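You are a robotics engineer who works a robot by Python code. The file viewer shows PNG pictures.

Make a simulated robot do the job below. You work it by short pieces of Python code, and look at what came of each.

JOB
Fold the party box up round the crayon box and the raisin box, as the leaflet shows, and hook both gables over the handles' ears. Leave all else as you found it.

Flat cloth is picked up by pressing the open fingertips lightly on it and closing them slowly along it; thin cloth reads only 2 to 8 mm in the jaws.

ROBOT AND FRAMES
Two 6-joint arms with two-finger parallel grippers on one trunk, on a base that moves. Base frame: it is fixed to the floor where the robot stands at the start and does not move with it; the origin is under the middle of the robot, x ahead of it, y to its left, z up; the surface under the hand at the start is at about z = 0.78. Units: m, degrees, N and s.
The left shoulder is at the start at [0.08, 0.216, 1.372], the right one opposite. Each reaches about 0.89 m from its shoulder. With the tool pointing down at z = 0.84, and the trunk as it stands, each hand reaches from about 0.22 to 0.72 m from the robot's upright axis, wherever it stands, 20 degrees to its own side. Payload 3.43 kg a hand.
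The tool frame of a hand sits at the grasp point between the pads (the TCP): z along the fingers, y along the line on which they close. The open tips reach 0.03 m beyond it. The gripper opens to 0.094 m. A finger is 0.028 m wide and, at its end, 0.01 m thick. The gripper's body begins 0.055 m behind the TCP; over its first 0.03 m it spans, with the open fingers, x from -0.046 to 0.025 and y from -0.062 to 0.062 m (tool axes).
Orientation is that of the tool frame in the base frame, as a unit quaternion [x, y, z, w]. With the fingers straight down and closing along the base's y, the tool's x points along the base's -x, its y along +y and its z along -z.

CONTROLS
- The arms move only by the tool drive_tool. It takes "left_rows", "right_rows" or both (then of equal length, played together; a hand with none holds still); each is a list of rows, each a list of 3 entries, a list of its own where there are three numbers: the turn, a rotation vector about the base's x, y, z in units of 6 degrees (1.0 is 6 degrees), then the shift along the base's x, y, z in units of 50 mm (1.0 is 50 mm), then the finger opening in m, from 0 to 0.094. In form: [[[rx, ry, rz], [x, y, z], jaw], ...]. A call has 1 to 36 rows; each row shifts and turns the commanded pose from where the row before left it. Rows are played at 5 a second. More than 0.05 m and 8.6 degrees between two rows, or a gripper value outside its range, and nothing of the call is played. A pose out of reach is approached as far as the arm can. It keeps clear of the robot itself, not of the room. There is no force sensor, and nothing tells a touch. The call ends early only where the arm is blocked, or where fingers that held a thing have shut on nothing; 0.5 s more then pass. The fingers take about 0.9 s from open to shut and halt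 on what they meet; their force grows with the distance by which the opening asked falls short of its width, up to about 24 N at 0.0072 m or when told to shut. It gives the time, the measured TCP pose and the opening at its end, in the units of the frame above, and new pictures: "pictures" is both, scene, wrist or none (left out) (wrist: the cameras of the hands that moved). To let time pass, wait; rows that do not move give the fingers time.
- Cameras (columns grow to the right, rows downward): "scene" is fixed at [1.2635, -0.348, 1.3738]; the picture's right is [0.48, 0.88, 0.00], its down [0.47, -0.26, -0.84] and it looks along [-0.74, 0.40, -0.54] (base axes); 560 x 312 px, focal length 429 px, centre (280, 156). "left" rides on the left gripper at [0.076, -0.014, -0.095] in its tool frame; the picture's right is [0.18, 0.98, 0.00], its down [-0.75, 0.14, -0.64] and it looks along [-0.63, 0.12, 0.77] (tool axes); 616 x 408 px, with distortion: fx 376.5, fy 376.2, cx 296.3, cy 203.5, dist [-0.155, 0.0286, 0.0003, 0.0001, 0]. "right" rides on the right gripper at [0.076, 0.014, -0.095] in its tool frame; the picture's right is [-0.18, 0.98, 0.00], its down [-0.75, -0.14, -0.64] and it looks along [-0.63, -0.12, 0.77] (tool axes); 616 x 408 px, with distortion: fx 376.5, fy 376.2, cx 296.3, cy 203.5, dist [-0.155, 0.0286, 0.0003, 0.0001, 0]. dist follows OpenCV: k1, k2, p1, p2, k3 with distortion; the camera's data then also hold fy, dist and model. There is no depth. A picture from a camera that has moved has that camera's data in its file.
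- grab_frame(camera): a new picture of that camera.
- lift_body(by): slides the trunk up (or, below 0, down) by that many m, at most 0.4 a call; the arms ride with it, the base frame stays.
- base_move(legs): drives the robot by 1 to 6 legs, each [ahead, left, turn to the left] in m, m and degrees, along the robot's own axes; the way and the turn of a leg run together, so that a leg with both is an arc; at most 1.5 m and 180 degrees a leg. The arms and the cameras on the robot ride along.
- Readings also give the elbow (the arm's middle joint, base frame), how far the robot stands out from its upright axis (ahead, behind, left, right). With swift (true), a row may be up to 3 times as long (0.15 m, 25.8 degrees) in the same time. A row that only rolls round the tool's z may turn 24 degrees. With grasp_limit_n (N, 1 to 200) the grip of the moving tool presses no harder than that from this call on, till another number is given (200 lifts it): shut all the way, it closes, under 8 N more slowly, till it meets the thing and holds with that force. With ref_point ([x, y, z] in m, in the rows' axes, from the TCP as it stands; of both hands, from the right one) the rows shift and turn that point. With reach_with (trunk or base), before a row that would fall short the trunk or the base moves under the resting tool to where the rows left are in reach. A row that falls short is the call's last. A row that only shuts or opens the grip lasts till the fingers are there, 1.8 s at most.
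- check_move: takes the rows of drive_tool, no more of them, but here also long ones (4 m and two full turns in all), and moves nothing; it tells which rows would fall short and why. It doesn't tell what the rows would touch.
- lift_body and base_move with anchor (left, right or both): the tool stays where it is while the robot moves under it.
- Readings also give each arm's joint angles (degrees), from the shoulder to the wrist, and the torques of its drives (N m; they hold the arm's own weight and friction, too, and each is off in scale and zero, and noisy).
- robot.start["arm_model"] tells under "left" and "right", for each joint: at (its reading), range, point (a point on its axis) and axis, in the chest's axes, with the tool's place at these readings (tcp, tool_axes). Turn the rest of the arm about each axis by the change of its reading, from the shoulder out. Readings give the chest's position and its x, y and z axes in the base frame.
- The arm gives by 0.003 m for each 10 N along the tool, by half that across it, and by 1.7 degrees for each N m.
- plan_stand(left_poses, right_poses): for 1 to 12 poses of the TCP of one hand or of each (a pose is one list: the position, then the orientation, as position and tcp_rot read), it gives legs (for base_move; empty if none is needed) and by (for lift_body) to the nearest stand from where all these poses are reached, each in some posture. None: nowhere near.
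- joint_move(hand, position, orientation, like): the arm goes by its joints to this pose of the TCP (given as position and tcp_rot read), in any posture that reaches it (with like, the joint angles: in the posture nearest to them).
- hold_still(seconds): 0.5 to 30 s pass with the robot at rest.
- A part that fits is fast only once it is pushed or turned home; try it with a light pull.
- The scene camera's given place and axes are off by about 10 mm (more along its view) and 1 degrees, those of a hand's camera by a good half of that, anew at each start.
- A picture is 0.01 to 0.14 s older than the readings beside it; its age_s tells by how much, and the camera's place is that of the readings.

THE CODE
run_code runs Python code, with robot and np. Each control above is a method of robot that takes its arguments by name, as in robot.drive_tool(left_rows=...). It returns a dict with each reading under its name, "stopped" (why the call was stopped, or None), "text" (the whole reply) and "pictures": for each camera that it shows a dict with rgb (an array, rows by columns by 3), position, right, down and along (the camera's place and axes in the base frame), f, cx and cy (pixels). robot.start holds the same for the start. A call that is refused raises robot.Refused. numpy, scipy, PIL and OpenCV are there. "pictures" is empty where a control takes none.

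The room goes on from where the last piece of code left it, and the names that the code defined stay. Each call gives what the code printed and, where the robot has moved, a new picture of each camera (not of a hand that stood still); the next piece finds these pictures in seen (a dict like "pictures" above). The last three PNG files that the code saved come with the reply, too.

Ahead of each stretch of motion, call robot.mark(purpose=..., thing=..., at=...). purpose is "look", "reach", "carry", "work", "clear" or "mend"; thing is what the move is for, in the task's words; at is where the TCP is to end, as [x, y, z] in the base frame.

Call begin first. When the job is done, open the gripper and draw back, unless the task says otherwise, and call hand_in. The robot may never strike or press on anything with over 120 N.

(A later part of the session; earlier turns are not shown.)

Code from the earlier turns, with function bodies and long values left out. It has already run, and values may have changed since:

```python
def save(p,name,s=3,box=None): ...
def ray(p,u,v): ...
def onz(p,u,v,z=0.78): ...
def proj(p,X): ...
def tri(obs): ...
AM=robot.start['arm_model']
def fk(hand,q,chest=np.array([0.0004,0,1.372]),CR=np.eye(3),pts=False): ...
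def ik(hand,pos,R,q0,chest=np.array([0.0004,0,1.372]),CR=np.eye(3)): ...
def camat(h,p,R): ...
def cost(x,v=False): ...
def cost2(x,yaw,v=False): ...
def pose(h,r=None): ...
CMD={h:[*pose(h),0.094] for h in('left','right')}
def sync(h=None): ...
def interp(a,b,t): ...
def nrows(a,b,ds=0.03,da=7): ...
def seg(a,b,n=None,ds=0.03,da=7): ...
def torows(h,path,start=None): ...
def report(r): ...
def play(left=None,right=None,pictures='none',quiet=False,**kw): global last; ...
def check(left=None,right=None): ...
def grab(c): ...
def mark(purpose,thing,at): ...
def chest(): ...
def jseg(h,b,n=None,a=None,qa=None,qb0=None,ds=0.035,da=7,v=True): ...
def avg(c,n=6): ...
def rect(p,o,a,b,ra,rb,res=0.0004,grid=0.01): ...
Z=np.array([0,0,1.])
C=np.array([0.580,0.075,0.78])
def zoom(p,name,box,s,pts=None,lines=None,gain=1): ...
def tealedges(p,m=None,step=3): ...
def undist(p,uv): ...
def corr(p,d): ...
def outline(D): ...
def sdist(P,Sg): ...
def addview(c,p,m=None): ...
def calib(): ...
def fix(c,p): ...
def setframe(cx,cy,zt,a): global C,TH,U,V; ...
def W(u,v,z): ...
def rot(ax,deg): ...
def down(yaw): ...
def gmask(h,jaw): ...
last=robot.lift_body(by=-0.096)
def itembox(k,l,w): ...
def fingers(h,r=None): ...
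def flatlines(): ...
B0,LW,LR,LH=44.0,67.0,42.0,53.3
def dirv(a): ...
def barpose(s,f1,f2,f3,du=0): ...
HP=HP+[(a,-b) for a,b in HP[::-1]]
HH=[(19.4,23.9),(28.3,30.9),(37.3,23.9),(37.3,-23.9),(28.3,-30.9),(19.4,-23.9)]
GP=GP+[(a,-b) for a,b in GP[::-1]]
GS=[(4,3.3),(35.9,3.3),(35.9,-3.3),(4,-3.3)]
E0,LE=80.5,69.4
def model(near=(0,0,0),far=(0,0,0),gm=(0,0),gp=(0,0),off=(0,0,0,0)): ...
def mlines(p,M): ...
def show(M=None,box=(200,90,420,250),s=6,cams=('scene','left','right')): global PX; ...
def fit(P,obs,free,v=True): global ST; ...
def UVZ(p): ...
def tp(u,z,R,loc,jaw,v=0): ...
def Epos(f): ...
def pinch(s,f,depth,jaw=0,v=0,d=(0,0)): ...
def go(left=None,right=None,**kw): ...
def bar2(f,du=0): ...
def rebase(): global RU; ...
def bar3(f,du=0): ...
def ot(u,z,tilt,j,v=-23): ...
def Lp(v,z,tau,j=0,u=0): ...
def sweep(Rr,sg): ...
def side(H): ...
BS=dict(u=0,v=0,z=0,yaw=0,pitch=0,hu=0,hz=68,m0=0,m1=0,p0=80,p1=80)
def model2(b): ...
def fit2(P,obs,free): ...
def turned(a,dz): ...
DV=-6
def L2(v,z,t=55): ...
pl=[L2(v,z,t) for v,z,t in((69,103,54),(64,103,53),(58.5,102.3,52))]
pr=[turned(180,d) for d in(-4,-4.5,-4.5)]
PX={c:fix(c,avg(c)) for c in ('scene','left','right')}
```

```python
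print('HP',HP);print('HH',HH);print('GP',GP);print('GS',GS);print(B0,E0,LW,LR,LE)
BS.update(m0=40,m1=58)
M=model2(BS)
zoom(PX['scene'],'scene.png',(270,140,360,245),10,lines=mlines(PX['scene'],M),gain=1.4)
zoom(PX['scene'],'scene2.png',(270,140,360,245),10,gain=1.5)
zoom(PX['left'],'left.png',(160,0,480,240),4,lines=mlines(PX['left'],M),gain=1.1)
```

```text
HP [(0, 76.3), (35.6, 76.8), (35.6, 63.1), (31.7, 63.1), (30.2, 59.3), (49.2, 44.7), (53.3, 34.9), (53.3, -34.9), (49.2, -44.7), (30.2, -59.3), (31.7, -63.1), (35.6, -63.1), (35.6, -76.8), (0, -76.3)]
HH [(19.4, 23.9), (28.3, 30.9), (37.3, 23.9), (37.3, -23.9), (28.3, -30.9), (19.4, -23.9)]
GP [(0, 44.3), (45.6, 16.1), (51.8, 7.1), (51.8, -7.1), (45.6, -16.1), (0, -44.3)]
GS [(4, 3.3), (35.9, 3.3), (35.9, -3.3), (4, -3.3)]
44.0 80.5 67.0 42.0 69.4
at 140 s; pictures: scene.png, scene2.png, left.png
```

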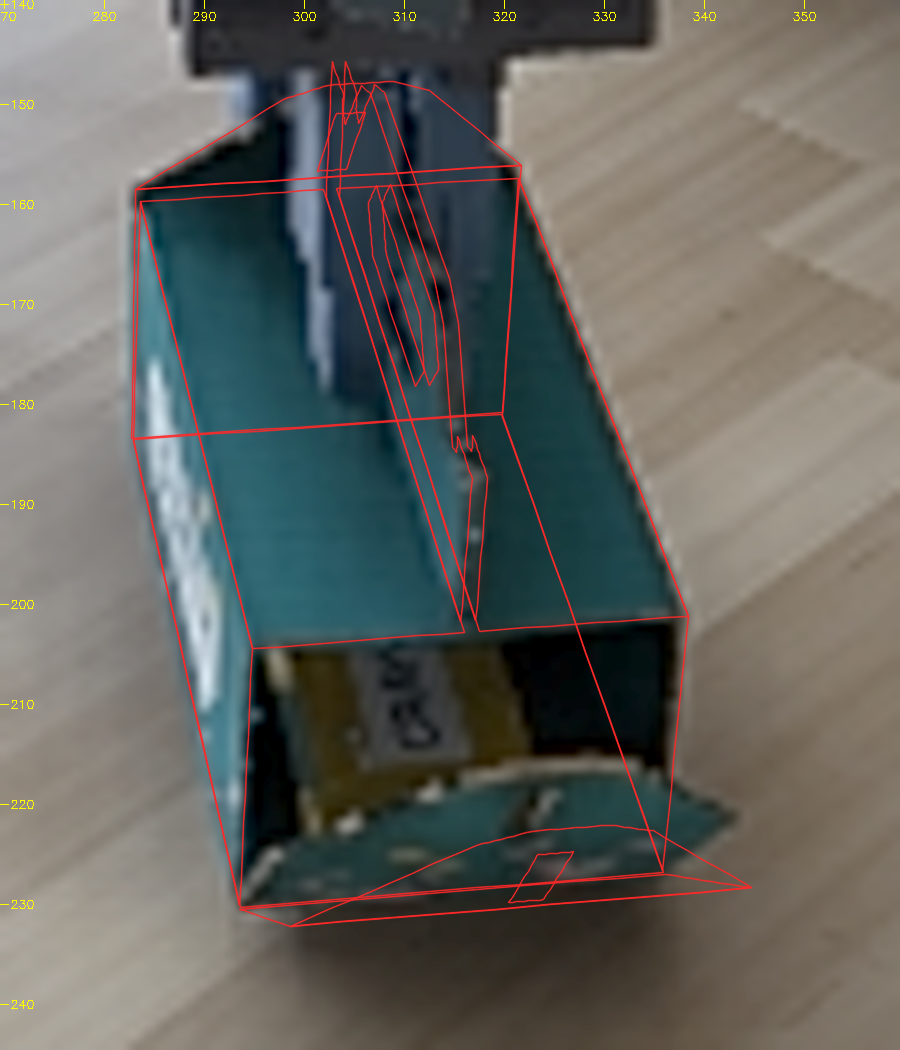

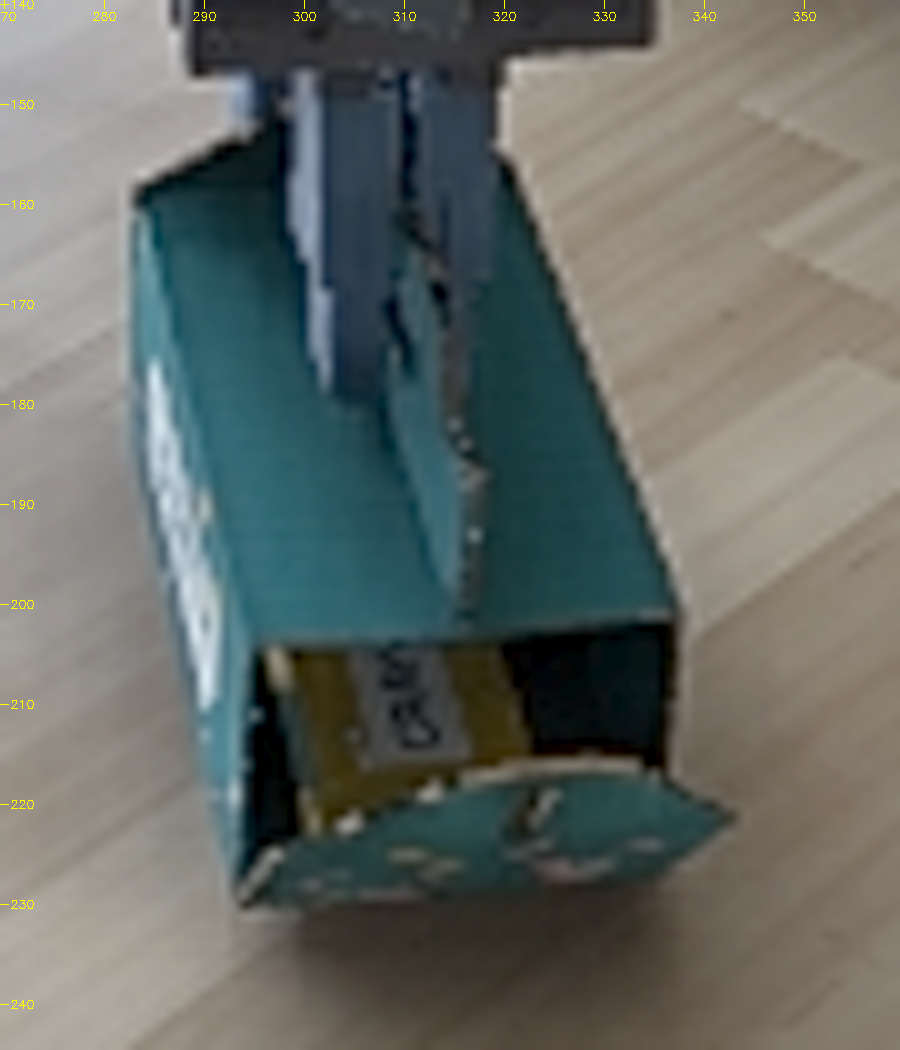

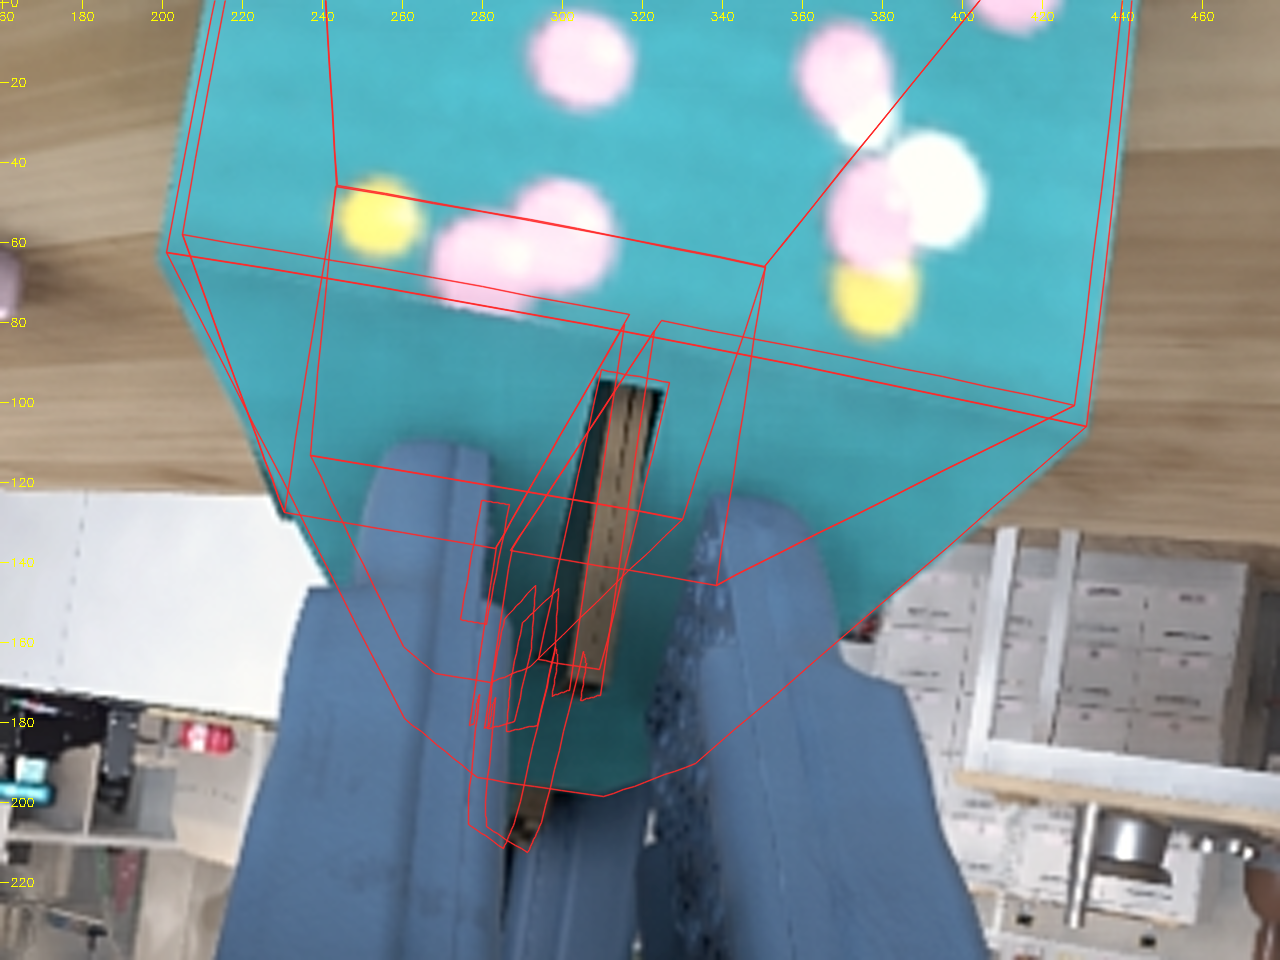

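```python
fit2(PX,[('scene','mg',0,(343.3,221.3)),('scene','mg',2,(327.5,215.8)),('scene','mg',3,(319.5,216.5)),('scene','mg',1,(333.5,216.2))],['m0','m1'])
B0c=W(-1.2,-6,0)
print(B0c)
ch,CR=chest()
def frame(A): 
    a=np.radians(A);v=np.array([np.cos(a),np.sin(a),0]);u=np.array([v[1],-v[0],0]);return u,v
def pusher(c,A,s,v,z,tau,j=.02,u=0):
    # s=+1: +V end, s=-1: -V end
    uu,vv=frame(A if s>0 else A+180)
    R=rot(uu,-tau)@down((A if s>0 else A+180)-180)
    return [c+(uu*u*s+vv*v+Z*z)/1000-R@[-.0135,0,.03],R,j]
print(np.abs(pusher(B0c,TH+90,1,58.5,102.3,52,.02,-1.8)[0]-CMD['left'][0]).max(),np.abs(pusher(B0c,TH+90,1,58.5,102.3,52)[1]-CMD['left'][1]).max())
S0=np.array([.318,.271,.78]);S1=np.array([.457,.313,1.045])
def dstand(P):
    X=np.concatenate([a+(b-a)*np.linspace(0,1,20)[:,None] for a,b in zip(P[:-1],P[1:])]);Y=S0+(S1-S0)*np.linspace(0,1,30)[:,None]
    return np.linalg.norm(X[:,None]-Y[None],axis=2).min()
for A in (145,135,125,115):
  for c in ((.655,.055),(.62,.02),(.60,.0),(.58,0.0)):
    c3=np.array([*c,C[2]])
    Lq=pusher(c3,A,1,58.5,102.3,52);ql,el=ik('left',Lq[0],Lq[1],last['left_joint angles'],ch,CR);p,_,P=fk('left',ql,ch,CR,True)
    s=f'{A} {c} L {ql.round(0)} e{el:.3f} d{dstand(np.vstack([P,p])):.3f}'
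    for tau in (30,40):
      for v,z in((135,45),(58,102)):
        Rq=pusher(c3,A,-1,v,z,tau);qr,er=ik('right',Rq[0],Rq[1],last['right_joint angles'],ch,CR);s+=f'\n     {tau} {v} {qr.round(0)} e{er:.3f}'
    print(s)
```

```text
{'u': -1.2, 'v': -6.0, 'z': 0.0, 'yaw': -0.2, 'pitch': 0.0, 'hu': 0.0, 'hz': 68.0, 'm0': 50.9, 'm1': 55.7, 'p0': 89.5, 'p1': 124.0}
[0.6 2.4 2.6 0.7]
[0.6558 0.0549 0.7798]
2.7755575615628914e-17 1.1102230246251565e-16
145 (0.655, 0.055) L [  1. -18.   0. 110.  36. -52. -48.] e0.000 d0.108
     30 135 [ -12.   54.    0.   12.   21.  -75. -138.] e0.323
     30 58 [ -17.   57.    0.   12.   23.  -86. -133.] e0.070
     40 135 [ -10.   54.    0.   12.   26.  -79. -139.] e0.433
     40 58 [ -15.   56.    0.   12.   29.  -89. -135.] e0.174
145 (0.62, 0.02) L [ -9. -24.   0. 114.  29. -45. -38.] e0.000 d0.143
     30 135 [  -9.   53.    0.   12.   20.  -80. -140.] e0.197
     30 58 [ -15.   43.    0.   39.   23. -102. -130.] e0.000
     40 135 [  -8.   52.    0.   12.   25.  -83. -142.] e0.312
     40 58 [ -12.   54.    0.   12.   28.  -94. -137.] e0.045
145 (0.6, 0.0) L [-16. -26.   0. 115.  23. -41. -30.] e0.000 d0.164
     30 135 [  -8.   52.    0.   12.   20.  -83. -142.] e0.128
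     30 58 [ -13.   36.    0.   52.   23. -107. -129.] e0.000
     40 135 [  -6.   52.    0.   12.   25.  -86. -144.] e0.246
     40 58 [ -11.   45.    0.   30.   28. -104. -135.] e0.000
145 (0.58, 0.0) L [-18. -29.   0. 117.  22. -39. -28.] e0.000 d0.169
     30 135 [  -8.   51.    0.   12.   20.  -84. -142.] e0.069
     30 58 [ -14.   32.    0.   59.   24. -110. -127.] e0.000
     40 135 [  -6.   51.    0.   12.   25.  -88. -144.] e0.187
     40 58 [ -11.   38.    0.   43.   29. -109. -131.] e0.000
135 (0.655, 0.055) L [  8. -14.   0. 106.  45. -63. -63.] e0.000 d0.079
     30 135 [ -10.   53.    0.   12.   24.  -76. -132.] e0.215
     30 58 [ -15.   50.    0.   25.   26.  -91. -123.] e0.000
     40 135 [  -7.   52.    0.   12.   30.  -79. -134.] e0.317
     40 58 [ -13.   55.    0.   12.   33.  -88. -129.] e0.080
135 (0.62, 0.02) L [  0. -19.   0. 111.  42. -57. -58.] e0.000 d0.109
     30 135 [  -7.   52.    0.   12.   23.  -81. -135.] e0.094
     30 58 [ -13.   36.    0.   53.   26. -104. -120.] e0.000
     40 135 [  -4.   51.    0.   12.   29.  -84. -137.] e0.202
     40 58 [ -10.   43.    0.   35.   32. -101. -125.] e0.000
135 (0.6, 0.0) L [ -5. -22.   0. 113.  39. -53. -53.] e0.000 d0.129
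     30 135 [  -5.   51.    0.   12.   23.  -83. -137.] e0.029
     30 58 [ -11.   30.    0.   62.   26. -108. -119.] e0.000
     40 135 [  -2.   50.    0.   12.   28.  -86. -139.] e0.140
     40 58 [  -8.   35.    0.   48.   33. -107. -124.] e0.000
135 (0.58, 0.0) L [ -6. -26.   0. 115.  39. -52. -54.] e0.000 d0.131
     30 135 [  -5.   42.    0.   30.   23.  -92. -133.] e0.000
     30 58 [ -11.   26.    0.   68.   26. -110. -118.] e0.000
     40 135 [  -3.   49.    0.   12.   28.  -88. -139.] e0.082
     40 58 [  -9.   31.    0.   56.   33. -110. -121.] e0.000
125 (0.655, 0.055) L [ 12.  -8.   0. 101.  49. -74. -73.] e0.000 d0.060
     30 135 [  -7.   52.    0.   12.   26.  -77. -126.] e0.096
     30 58 [ -14.   39.    0.   47.   28.  -96. -111.] e0.000
     40 135 [  -5.   51.    0.   12.   33.  -79. -130.] e0.191
     40 58 [ -11.   46.    0.   28.   36.  -93. -118.] e0.000
125 (0.62, 0.02) L [  6. -14.   0. 106.  48. -70. -69.] e0.000 d0.085
     30 135 [  -4.   44.    0.   27.   25.  -87. -126.] e0.000
     30 58 [ -11.   29.    0.   63.   28. -104. -110.] e0.000
     40 135 [  -1.   49.    0.   12.   32.  -84. -133.] e0.083
     40 58 [  -8.   33.    0.   52.   36. -103. -114.] e0.000
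125 (0.6, 0.0) L [  2. -17.   0. 109.  46. -66. -67.] e0.000 d0.102
     30 135 [  -2.   36.    0.   42.   25.  -95. -125.] e0.000
     30 58 [  -9.   25.    0.   71.   28. -107. -110.] e0.000
     40 135 [   1.   48.    0.   12.   31.  -86. -135.] e0.025
     40 58 [  -6.   28.    0.   61.   36. -107. -114.] e0.000
125 (0.58, 0.0) L [  2. -20.   0. 111.  47. -66. -68.] e0.000 d0.101
     30 135 [  -2.   30.    0.   51.   25.  -98. -123.] e0.000
     30 58 [ -10.   21.    0.   76.   29. -109. -109.] e0.000
     40 135 [   1.   39.    0.   31.   32.  -95. -130.] e0.000
     40 58 [  -6.   24.    0.   67.   37. -109. -112.] e0.000
115 (0.655, 0.055) L [ 14.  -1.   0.  94.  51. -83. -81.] e0.000 d0.051
     30 135 [  -5.   42.    0.   30.   28.  -84. -116.] e0.000
     30 58 [ -13.   31.    0.   60.   30.  -97. -100.] e0.000
     40 135 [  -2.   49.    0.   12.   37.  -79. -125.] e0.056
     40 58 [ -10.   34.    0.   50.   39.  -96. -105.] e0.000
115 (0.62, 0.02) L [ 10.  -7.   0. 101.  50. -80. -78.] e0.000 d0.071
     30 135 [  -2.   30.    0.   51.   27.  -94. -114.] e0.000
     30 58 [ -10.   23.    0.   73.   30. -103. -100.] e0.000
     40 135 [   2.   37.    0.   35.   35.  -92. -122.] e0.000
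     40 58 [  -6.   25.    0.   65.   39. -102. -104.] e0.000
115 (0.6, 0.0) L [  6. -11.   0. 104.  50. -77. -76.] e0.000 d0.085
     30 135 [   1.   26.    0.   59.   27.  -98. -115.] e0.000
     30 58 [  -8.   19.    0.   79.   30. -106. -101.] e0.000
     40 135 [   4.   31.    0.   45.   35.  -97. -121.] e0.000
     40 58 [  -4.   21.    0.   71.   39. -105. -105.] e0.000
115 (0.58, 0.0) L [  7. -14.   0. 107.  50. -77. -77.] e0.000 d0.083
     30 135 [   1.   22.    0.   65.   27. -100. -114.] e0.000
     30 58 [  -8.   16.    0.   84.   30. -107. -100.] e0.000
     40 135 [   4.   26.    0.   54.   35. -100. -119.] e0.000
     40 58 [  -4.   18.    0.   77.   39. -107. -103.] e0.000
at 140 s; pictures: none, as the robot has not moved
```

```python
A1=121;c1=np.array([.587,-.010,C[2]]);dA=A1-(TH+90)
La=L2(61,102.8,52);Ra=turned(180,0)
def mv(P,s,dz):
    Rz=rot(Z,dA*s);return [B0c+(c1-B0c)*s+Rz@(P[0]-B0c)+Z*dz/1000,Rz@P[1],P[2]]
n=12;ss=[(1-np.cos(np.pi*(i+1)/n))/2 for i in range(n)];dzs=[3,5,6,6,6,6,6,6,6,5,2,0]
LP=[interp(CMD['left'],La,.3),La]+[mv(La,s,d) for s,d in zip(ss,dzs)]
RP=[interp(CMD['right'],Ra,.6),Ra]+[mv(Ra,s,d) for s,d in zip(ss,dzs)]
RP[-1]=mv(Ra,1,-1)
print(check(LP,RP))
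ql=last['left_joint angles'];qr=last['right_joint angles']
for a,b in zip(LP[1::3],RP[1::3]):
    ql,el=ik('left',a[0],a[1],ql,ch,CR);p,_,P=fk('left',ql,ch,CR,True);qr,er=ik('right',b[0],b[1],qr,ch,CR)
    print(ql.round(0),round(dstand(np.vstack([P,p])),3),qr.round(0),round(el,4),round(er,4))
print(P.round(3))
for v,z,t in((60,115,12),(150,125,28),(172,108,36),(165,88,42),(150,76,44),(141,78,44),(110,94,42),(80,99,40),(60,94,40)):
    q=pusher(c1,A1,-1,v,z,t);qr,er=ik('right',q[0],q[1],qr,ch,CR);print(v,z,t,qr.round(0),round(er,4))
```

```text
every row is in reach
[-15. -22.   0. 113.   7. -39.  -9.] 0.161 [ -36.   26.    0.   69.   -4.  -93. -125.] 0.0 0.0
[-11. -23.   0. 114.  18. -42. -23.] 0.151 [ -36.   24.    0.   73.   -4.  -95. -119.] 0.0 0.0
[ -3. -22.   0. 114.  36. -52. -49.] 0.124 [ -36.   20.    0.   80.   -5.  -99. -106.] 0.0 0.0
[  1. -19.   0. 112.  45. -65. -64.] 0.106 [ -35.   15.    0.   87.   -5. -102.  -93.] 0.0 0.0
[  2. -17.   0. 109.  48. -69. -70.] 0.101 [ -35.   14.    0.   88.   -5. -102.  -88.] 0.0 0.0
[[0.209 0.197 1.502]
 [0.209 0.197 1.4  ]
 [0.176 0.196 1.296]
 [0.136 0.194 1.043]
 [0.239 0.198 1.009]
 [0.454 0.207 1.017]
 [0.483 0.16  0.974]]
60 115 12 [ -15.   17.    0.   90.   12. -110. -102.] 0.0
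150 125 28 [   1.   27.    0.   71.   26. -112. -115.] 0.0
172 108 36 [   5.   33.    0.   55.   30. -109. -122.] 0.0
165 88 42 [   6.   37.    0.   41.   33. -104. -126.] 0.0
150 76 44 [   6.   38.    0.   37.   35. -102. -128.] 0.0
141 78 44 [   5.   36.    0.   41.   35. -103. -126.] 0.0
110 94 42 [   1.   29.    0.   57.   36. -108. -118.] 0.0
80 99 40 [  -2.   25.    0.   66.   36. -108. -113.] 0.0
60 94 40 [  -4.   23.    0.   67.   37. -107. -111.] 0.0
at 140 s; pictures: scene
```

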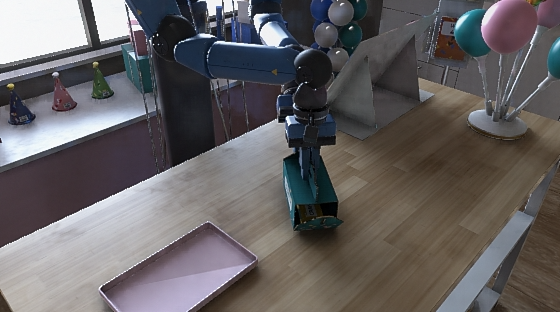

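```python
La=L2(62,103,52)
LP=[interp(CMD['left'],La,.3),La]+[mv(La,s,d) for s,d in zip(ss,dzs)]
mark('mend','party box',RP[-1][0])
go(LP,RP)
setframe(c1[0]*1000,c1[1]*1000,C[2]*1000,A1-90);RU=down(TH-90);DV=0
BS.update(u=0,v=1,yaw=0,hz=69.5)
show(model2(BS),box=(230,100,350,235),s=8)
```

```text
t 142.9 stopped None
left [0.538  0.0715 0.8914] err mm [0.9 1.9 0.8] deg 0.1 jaw 0.02 [2.9, -17.3, 0.0, 109.3, 48.0, -69.6, -70.1] [-0.65, 2.97, -0.61, 6.85, 0.4, 0.27, 0.01]
right [0.5786 0.0023 0.8807] err mm [-0.8  0.6  1.9] deg 0.7 jaw 0.0077 [-34.5, 13.3, 0.0, 88.5, -4.6, -101.6, -87.6] [-0.95, 10.41, 1.16, 5.09, 0.12, -0.47, 0.04]
at 143 s; pictures: scene, right, left, scene.png, left.png, right.png
```

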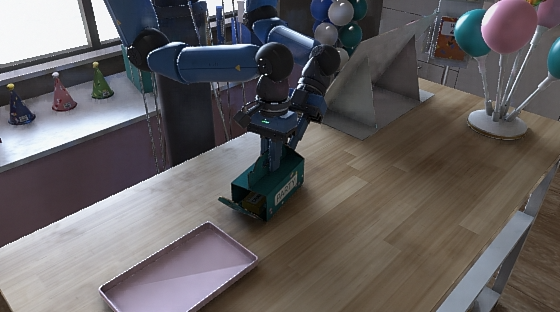

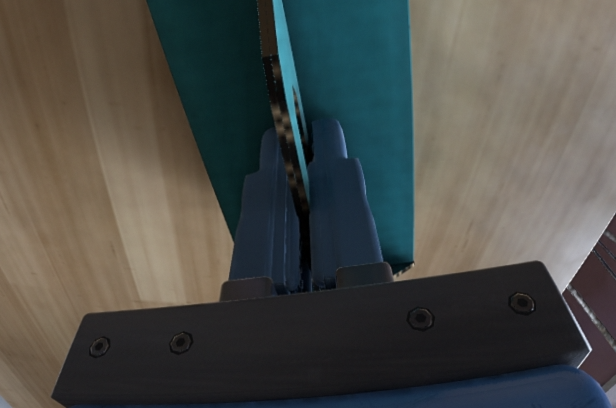

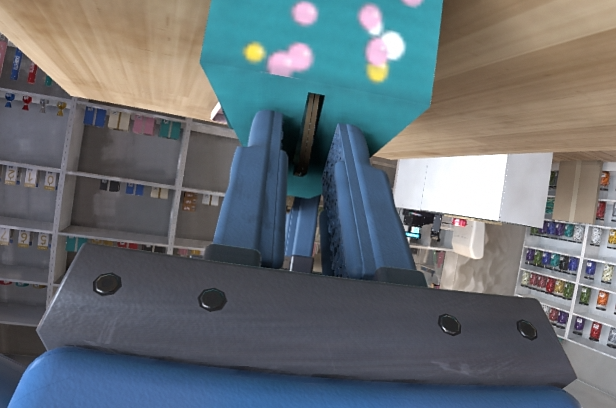

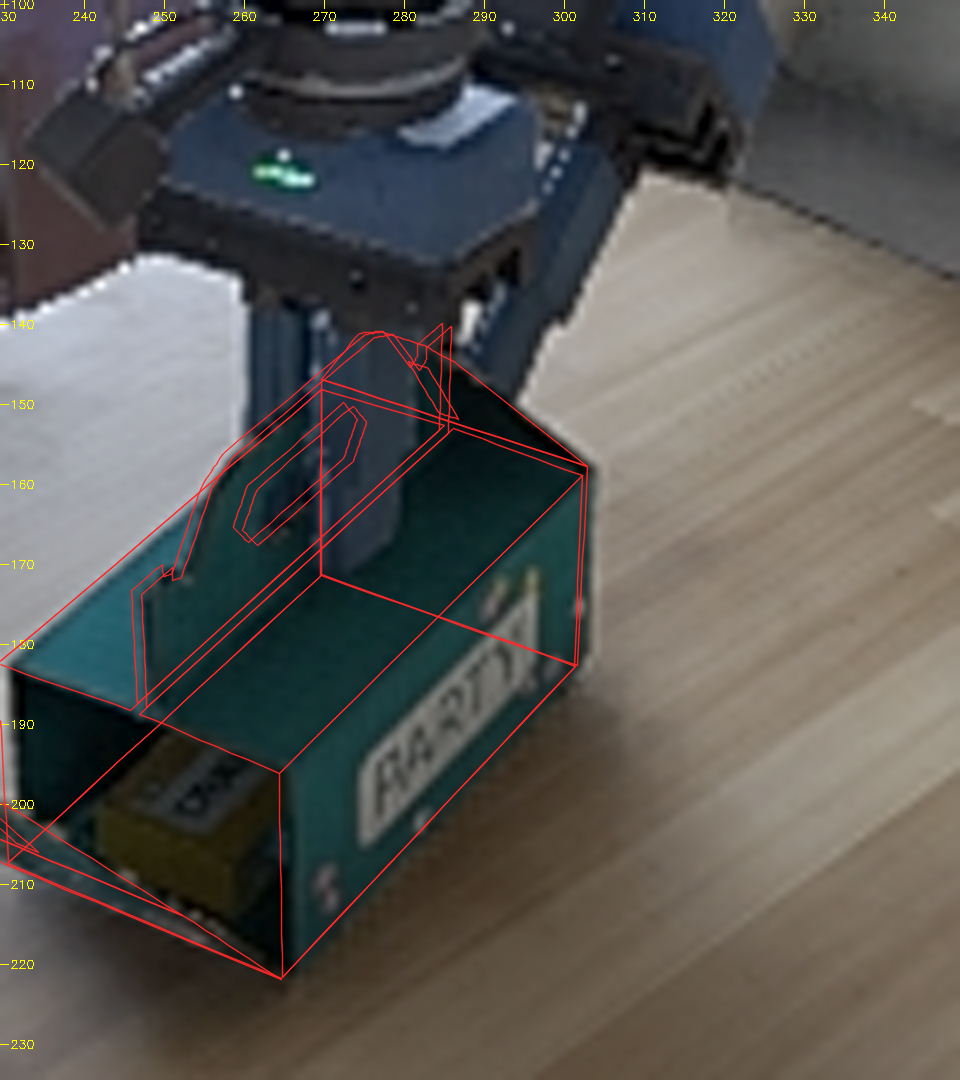

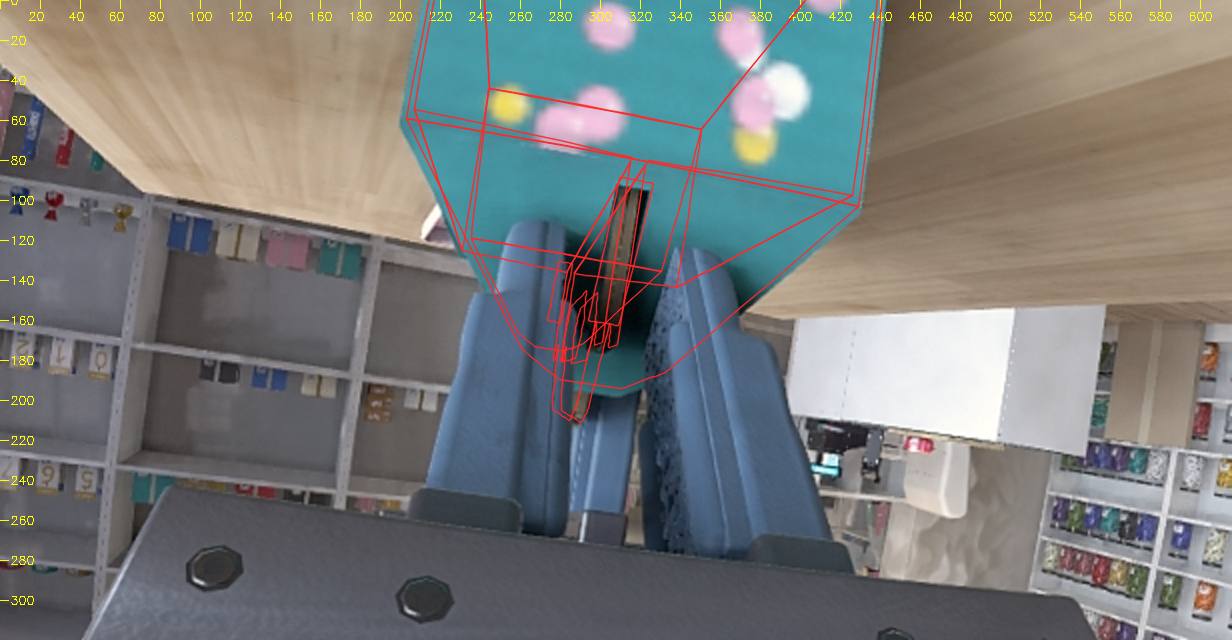

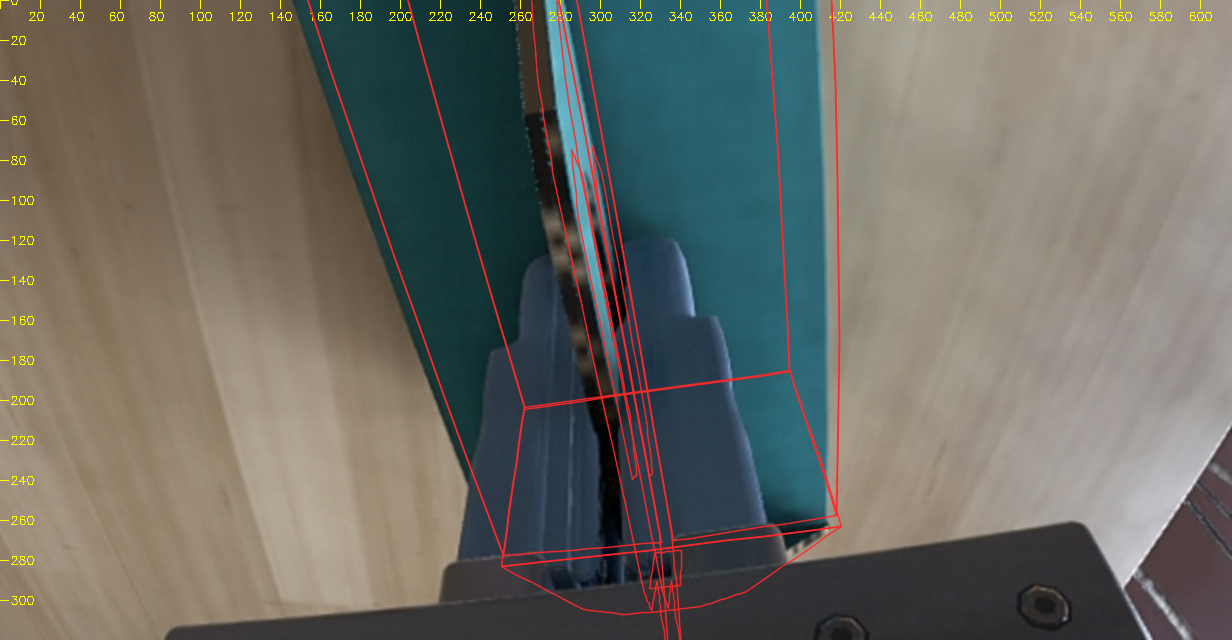

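```python
from scipy.interpolate import CubicSpline
def Rp(v,z,t,j=.02,u=0): return pusher(C,TH+90,-1,v,z,t,j,u)
cur=[CMD['right'][0]+[0,0,.001],CMD['right'][1],.022]
way=[(-14,80,-3),(8,96,1),(36,111,6),(68,123,12),(100,130,18),(130,131,24),(156,127,30),(172,116,35),(176,102,39),(171,90,42),(165,84,43)]
path=[cur,cur,cur]+[Rp(v,z,t,.022) for v,z,t in way]
mark('reach','gable',path[-1][0])
go(right=path)
show(model2(BS),box=(190,110,330,240),s=8)
```

```text
t 146.2 stopped None
left [0.5365 0.0704 0.8916] err mm [-0.6  0.8  1. ] deg 0.3 jaw 0.02 [2.8, -17.4, 0.0, 109.5, 47.8, -69.6, -69.9] [-0.6, 3.56, 0.17, 7.54, 0.59, 0.3, 0.06]
right [ 0.6876 -0.1766  0.875 ] err mm [-0.   0.8 -1.5] deg 0.6 jaw 0.0217 [6.5, 38.6, 0.0, 37.1, 33.9, -102.7, -127.4] [0.13, 18.87, 1.15, 5.32, 0.65, -0.56, -0.02]
at 146 s; pictures: scene, right, scene.png, left.png, right.png
```

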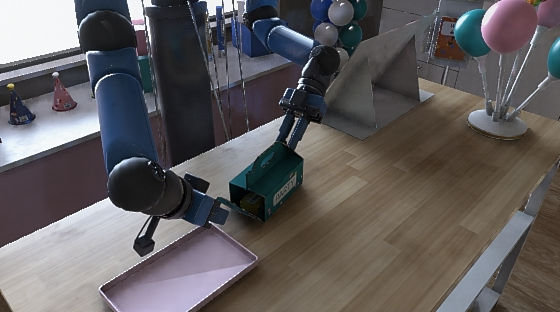

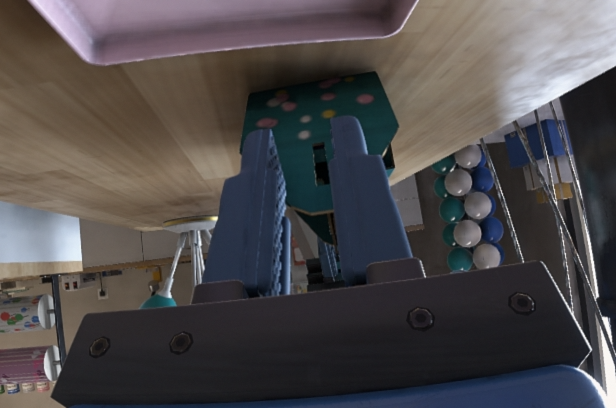

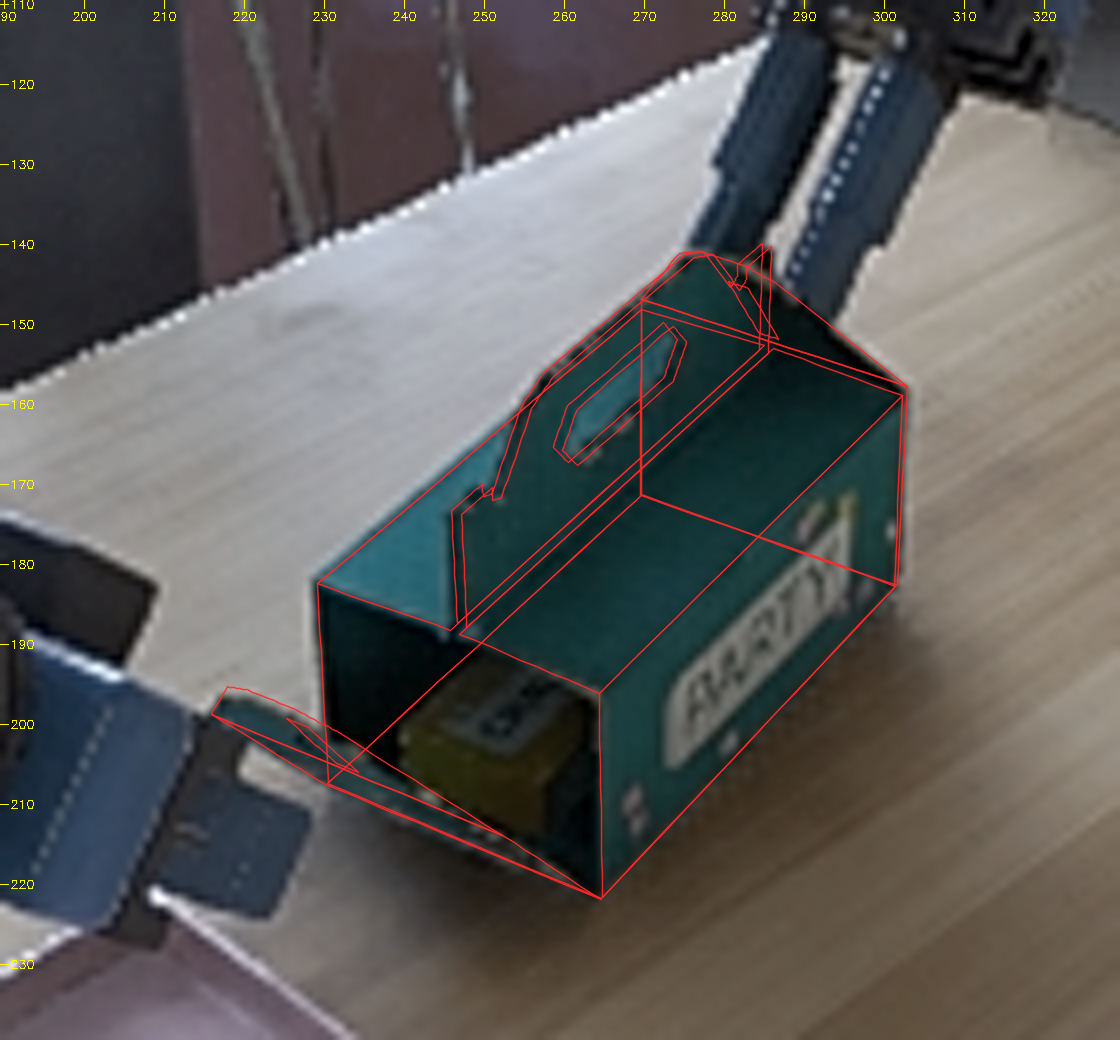

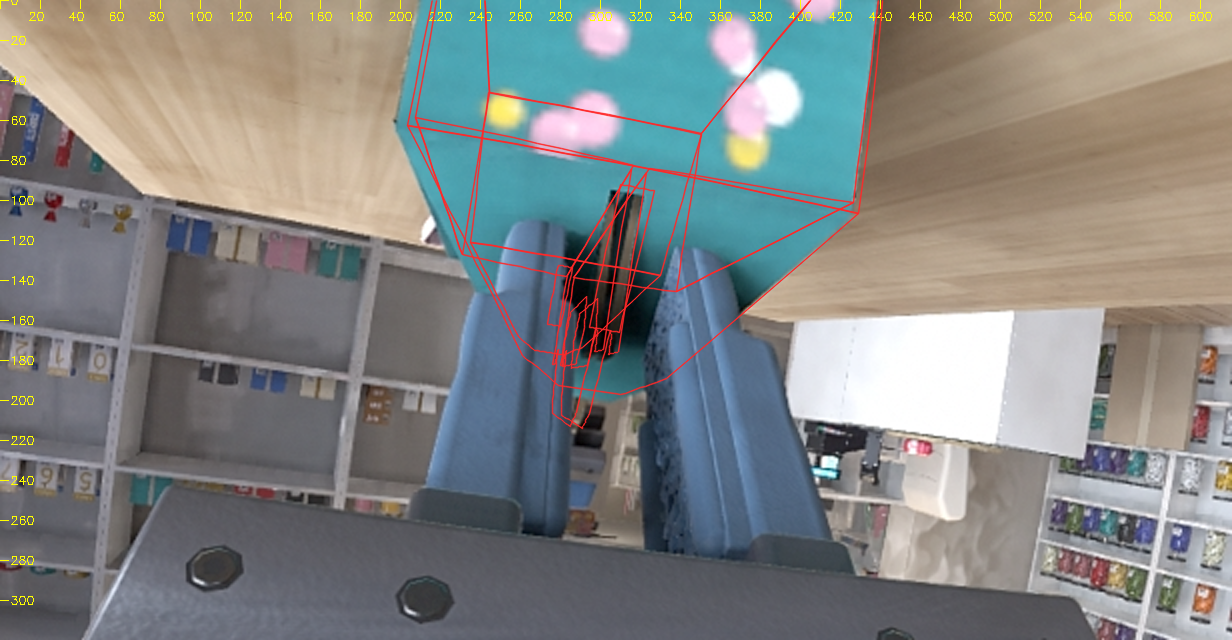

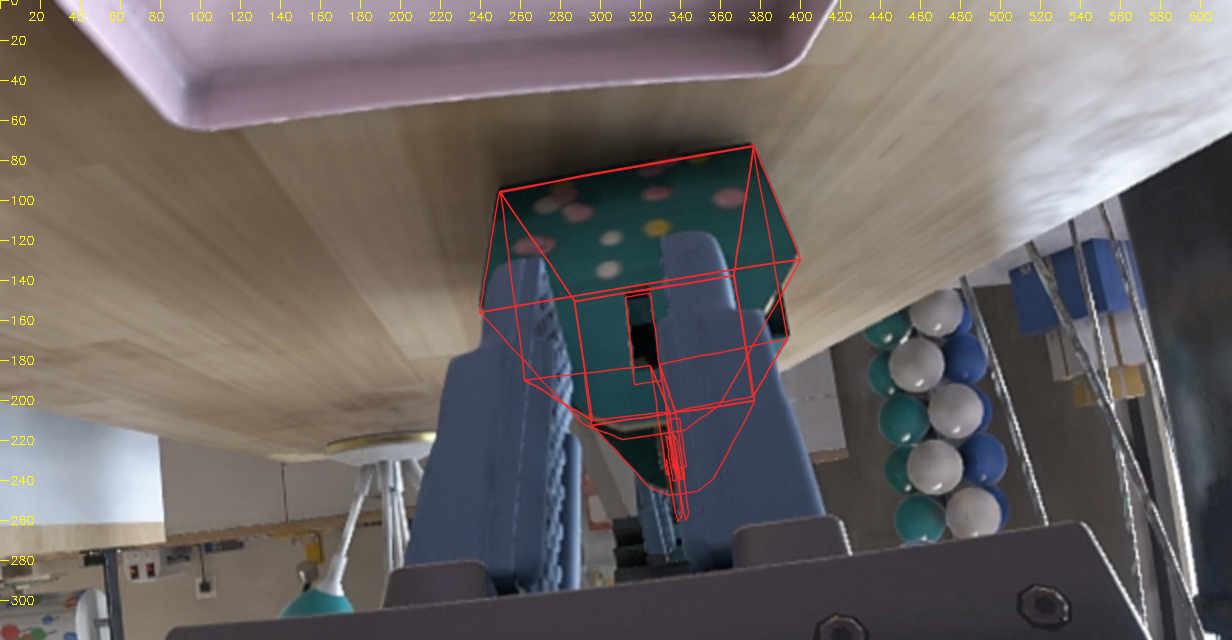

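```python
PX={c:fix(c,avg(c)) for c in ('scene','left','right')}
zoom(PX['scene'],'scene.png',(205,130,315,230),10,gain=1.5)
zoom(PX['right'],'right.png',(230,60,410,270),5,gain=1.7)
zoom(PX['left'],'left.png',(250,70,380,220),7,gain=1.3)
```

```text
at 146 s; pictures: scene.png, right.png, left.png
```

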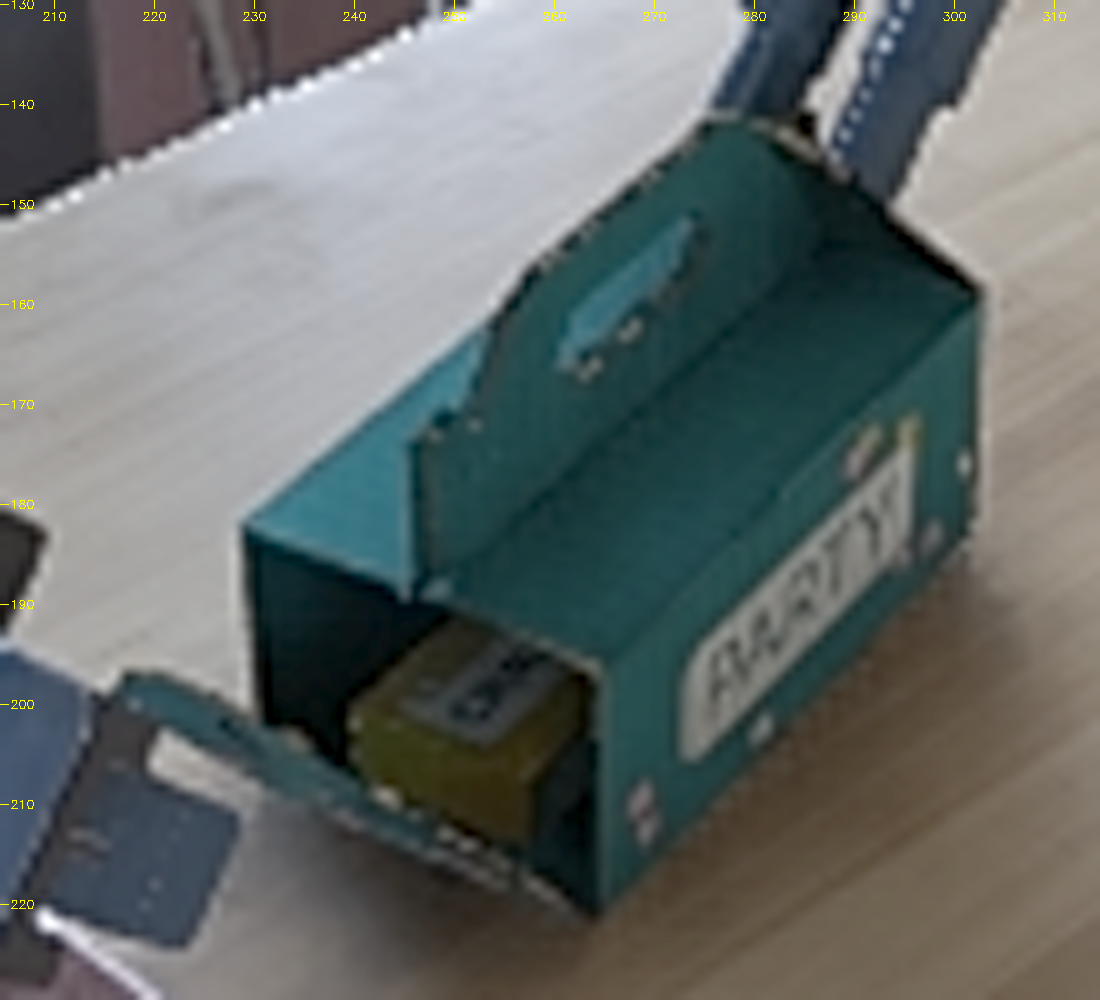

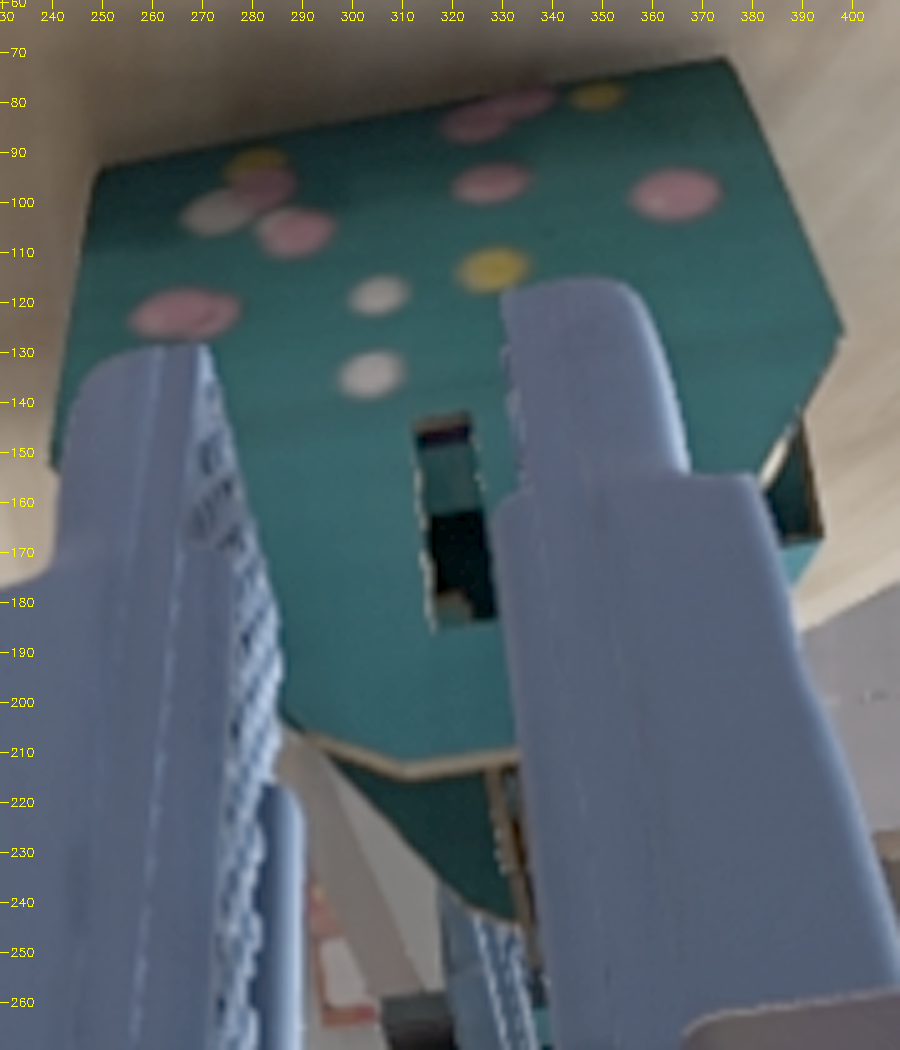

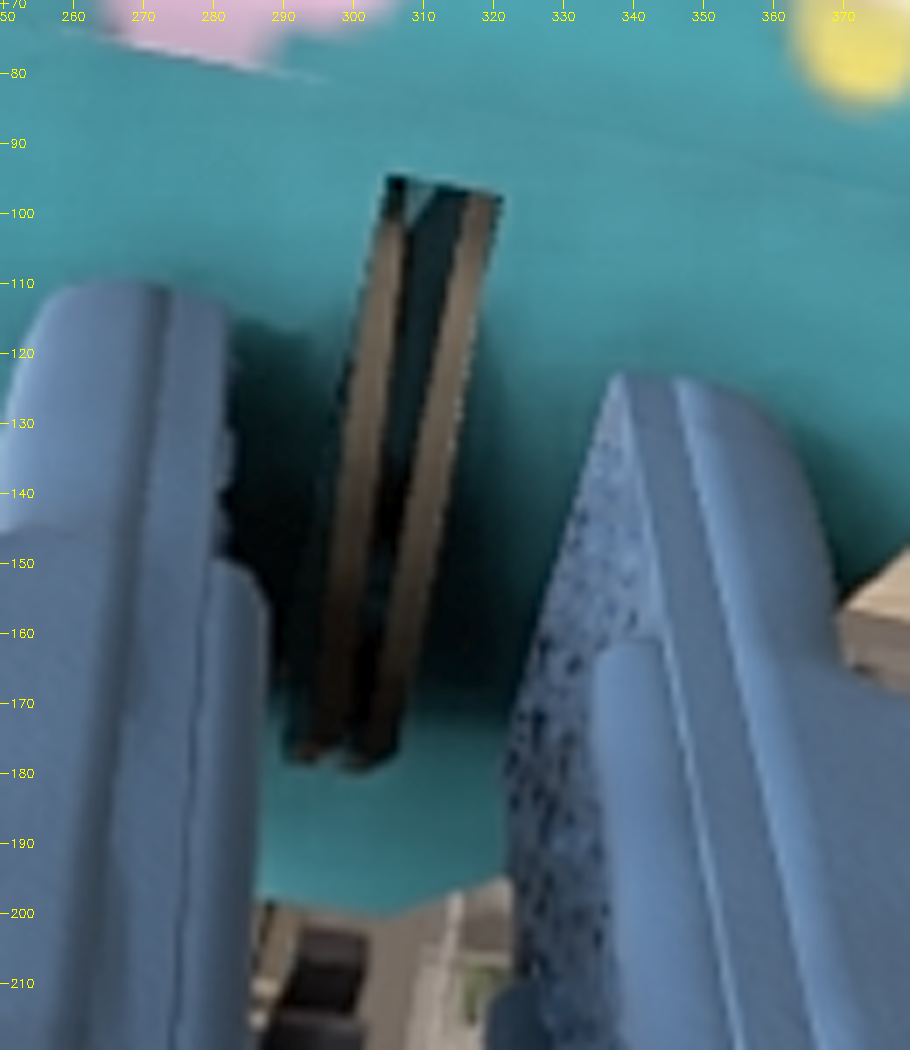

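```python
obs=[('right','me',0,(249.3,94.3)),('right','me',3,(375,72.3)),('right','mg',0,(239.7,154)),('right','mg',5,(398.2,127)),('right','mg',2,(311,213.3)),('right','mg',1,(293,208)),('right','nw',2,(393.5,167.5)),
('scene','mg',5,(215.5,199.3)),('scene','mg',4,(217.5,197)),('scene','me',0,(264.3,221)),('scene','fw',1,(302.8,159)),('scene','nw',2,(229,182)),('scene','fw',2,(264.5,196)),
('left','pg',5,(197,61.5)),('left','pg',0,(428,104)),('left','ps',0,(321.3,97.7)),('left','ps',3,(305,94.5)),('left','pg',2,(306,200)),('left','fh',1,(302.5,179.5))]
fit2(PX,obs,['u','v','yaw','m0','m1','p0','p1','hz'])
M=model2(BS)
zoom(PX['right'],'right.png',(230,60,410,270),5,lines=mlines(PX['right'],M),gain=1.7)
zoom(PX['left'],'left.png',(160,0,480,240),4,lines=mlines(PX['left'],M),gain=1.1)
for h in ('left','right'):
    p,R=pose(h);print(h,UVZ(p+R@[-.0135,0,.03]),UVZ(CMD[h][0]+CMD[h][1]@[-.0135,0,.03]))
print([UVZ(x).round(1) for x in M['mg']])
```

```text
{'u': -1.4, 'v': 1.4, 'z': 0.0, 'yaw': 0.5, 'pitch': 0.0, 'hu': 0.0, 'hz': 71.4, 'm0': 49.8, 'm1': 53.8, 'p0': 89.5, 'p1': 120.7}
[1.8 2.8 0.1 2.3 1.7 2.9 1.6 0.  0.5 0.7 1.3 0.4 0.4 0.8 3.  3.9 3.8 0.3 0.4]
left [ -1.9284  62.9997 103.8639] [ -1.8  62.  103. ]
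right [   0.7098 -164.2783   82.4823] [  -0. -165.   84.]
[array([  43.9, -123.5,   53.8]), array([  15.9, -150.6,   90.6]), array([   6.9, -154.4,   95.6]), array([  -7.3, -154.5,   95.6]), array([ -16.3, -150.9,   90.6]), array([ -44.7, -124.2,   53.8])]
at 146 s; pictures: right.png, left.png
```

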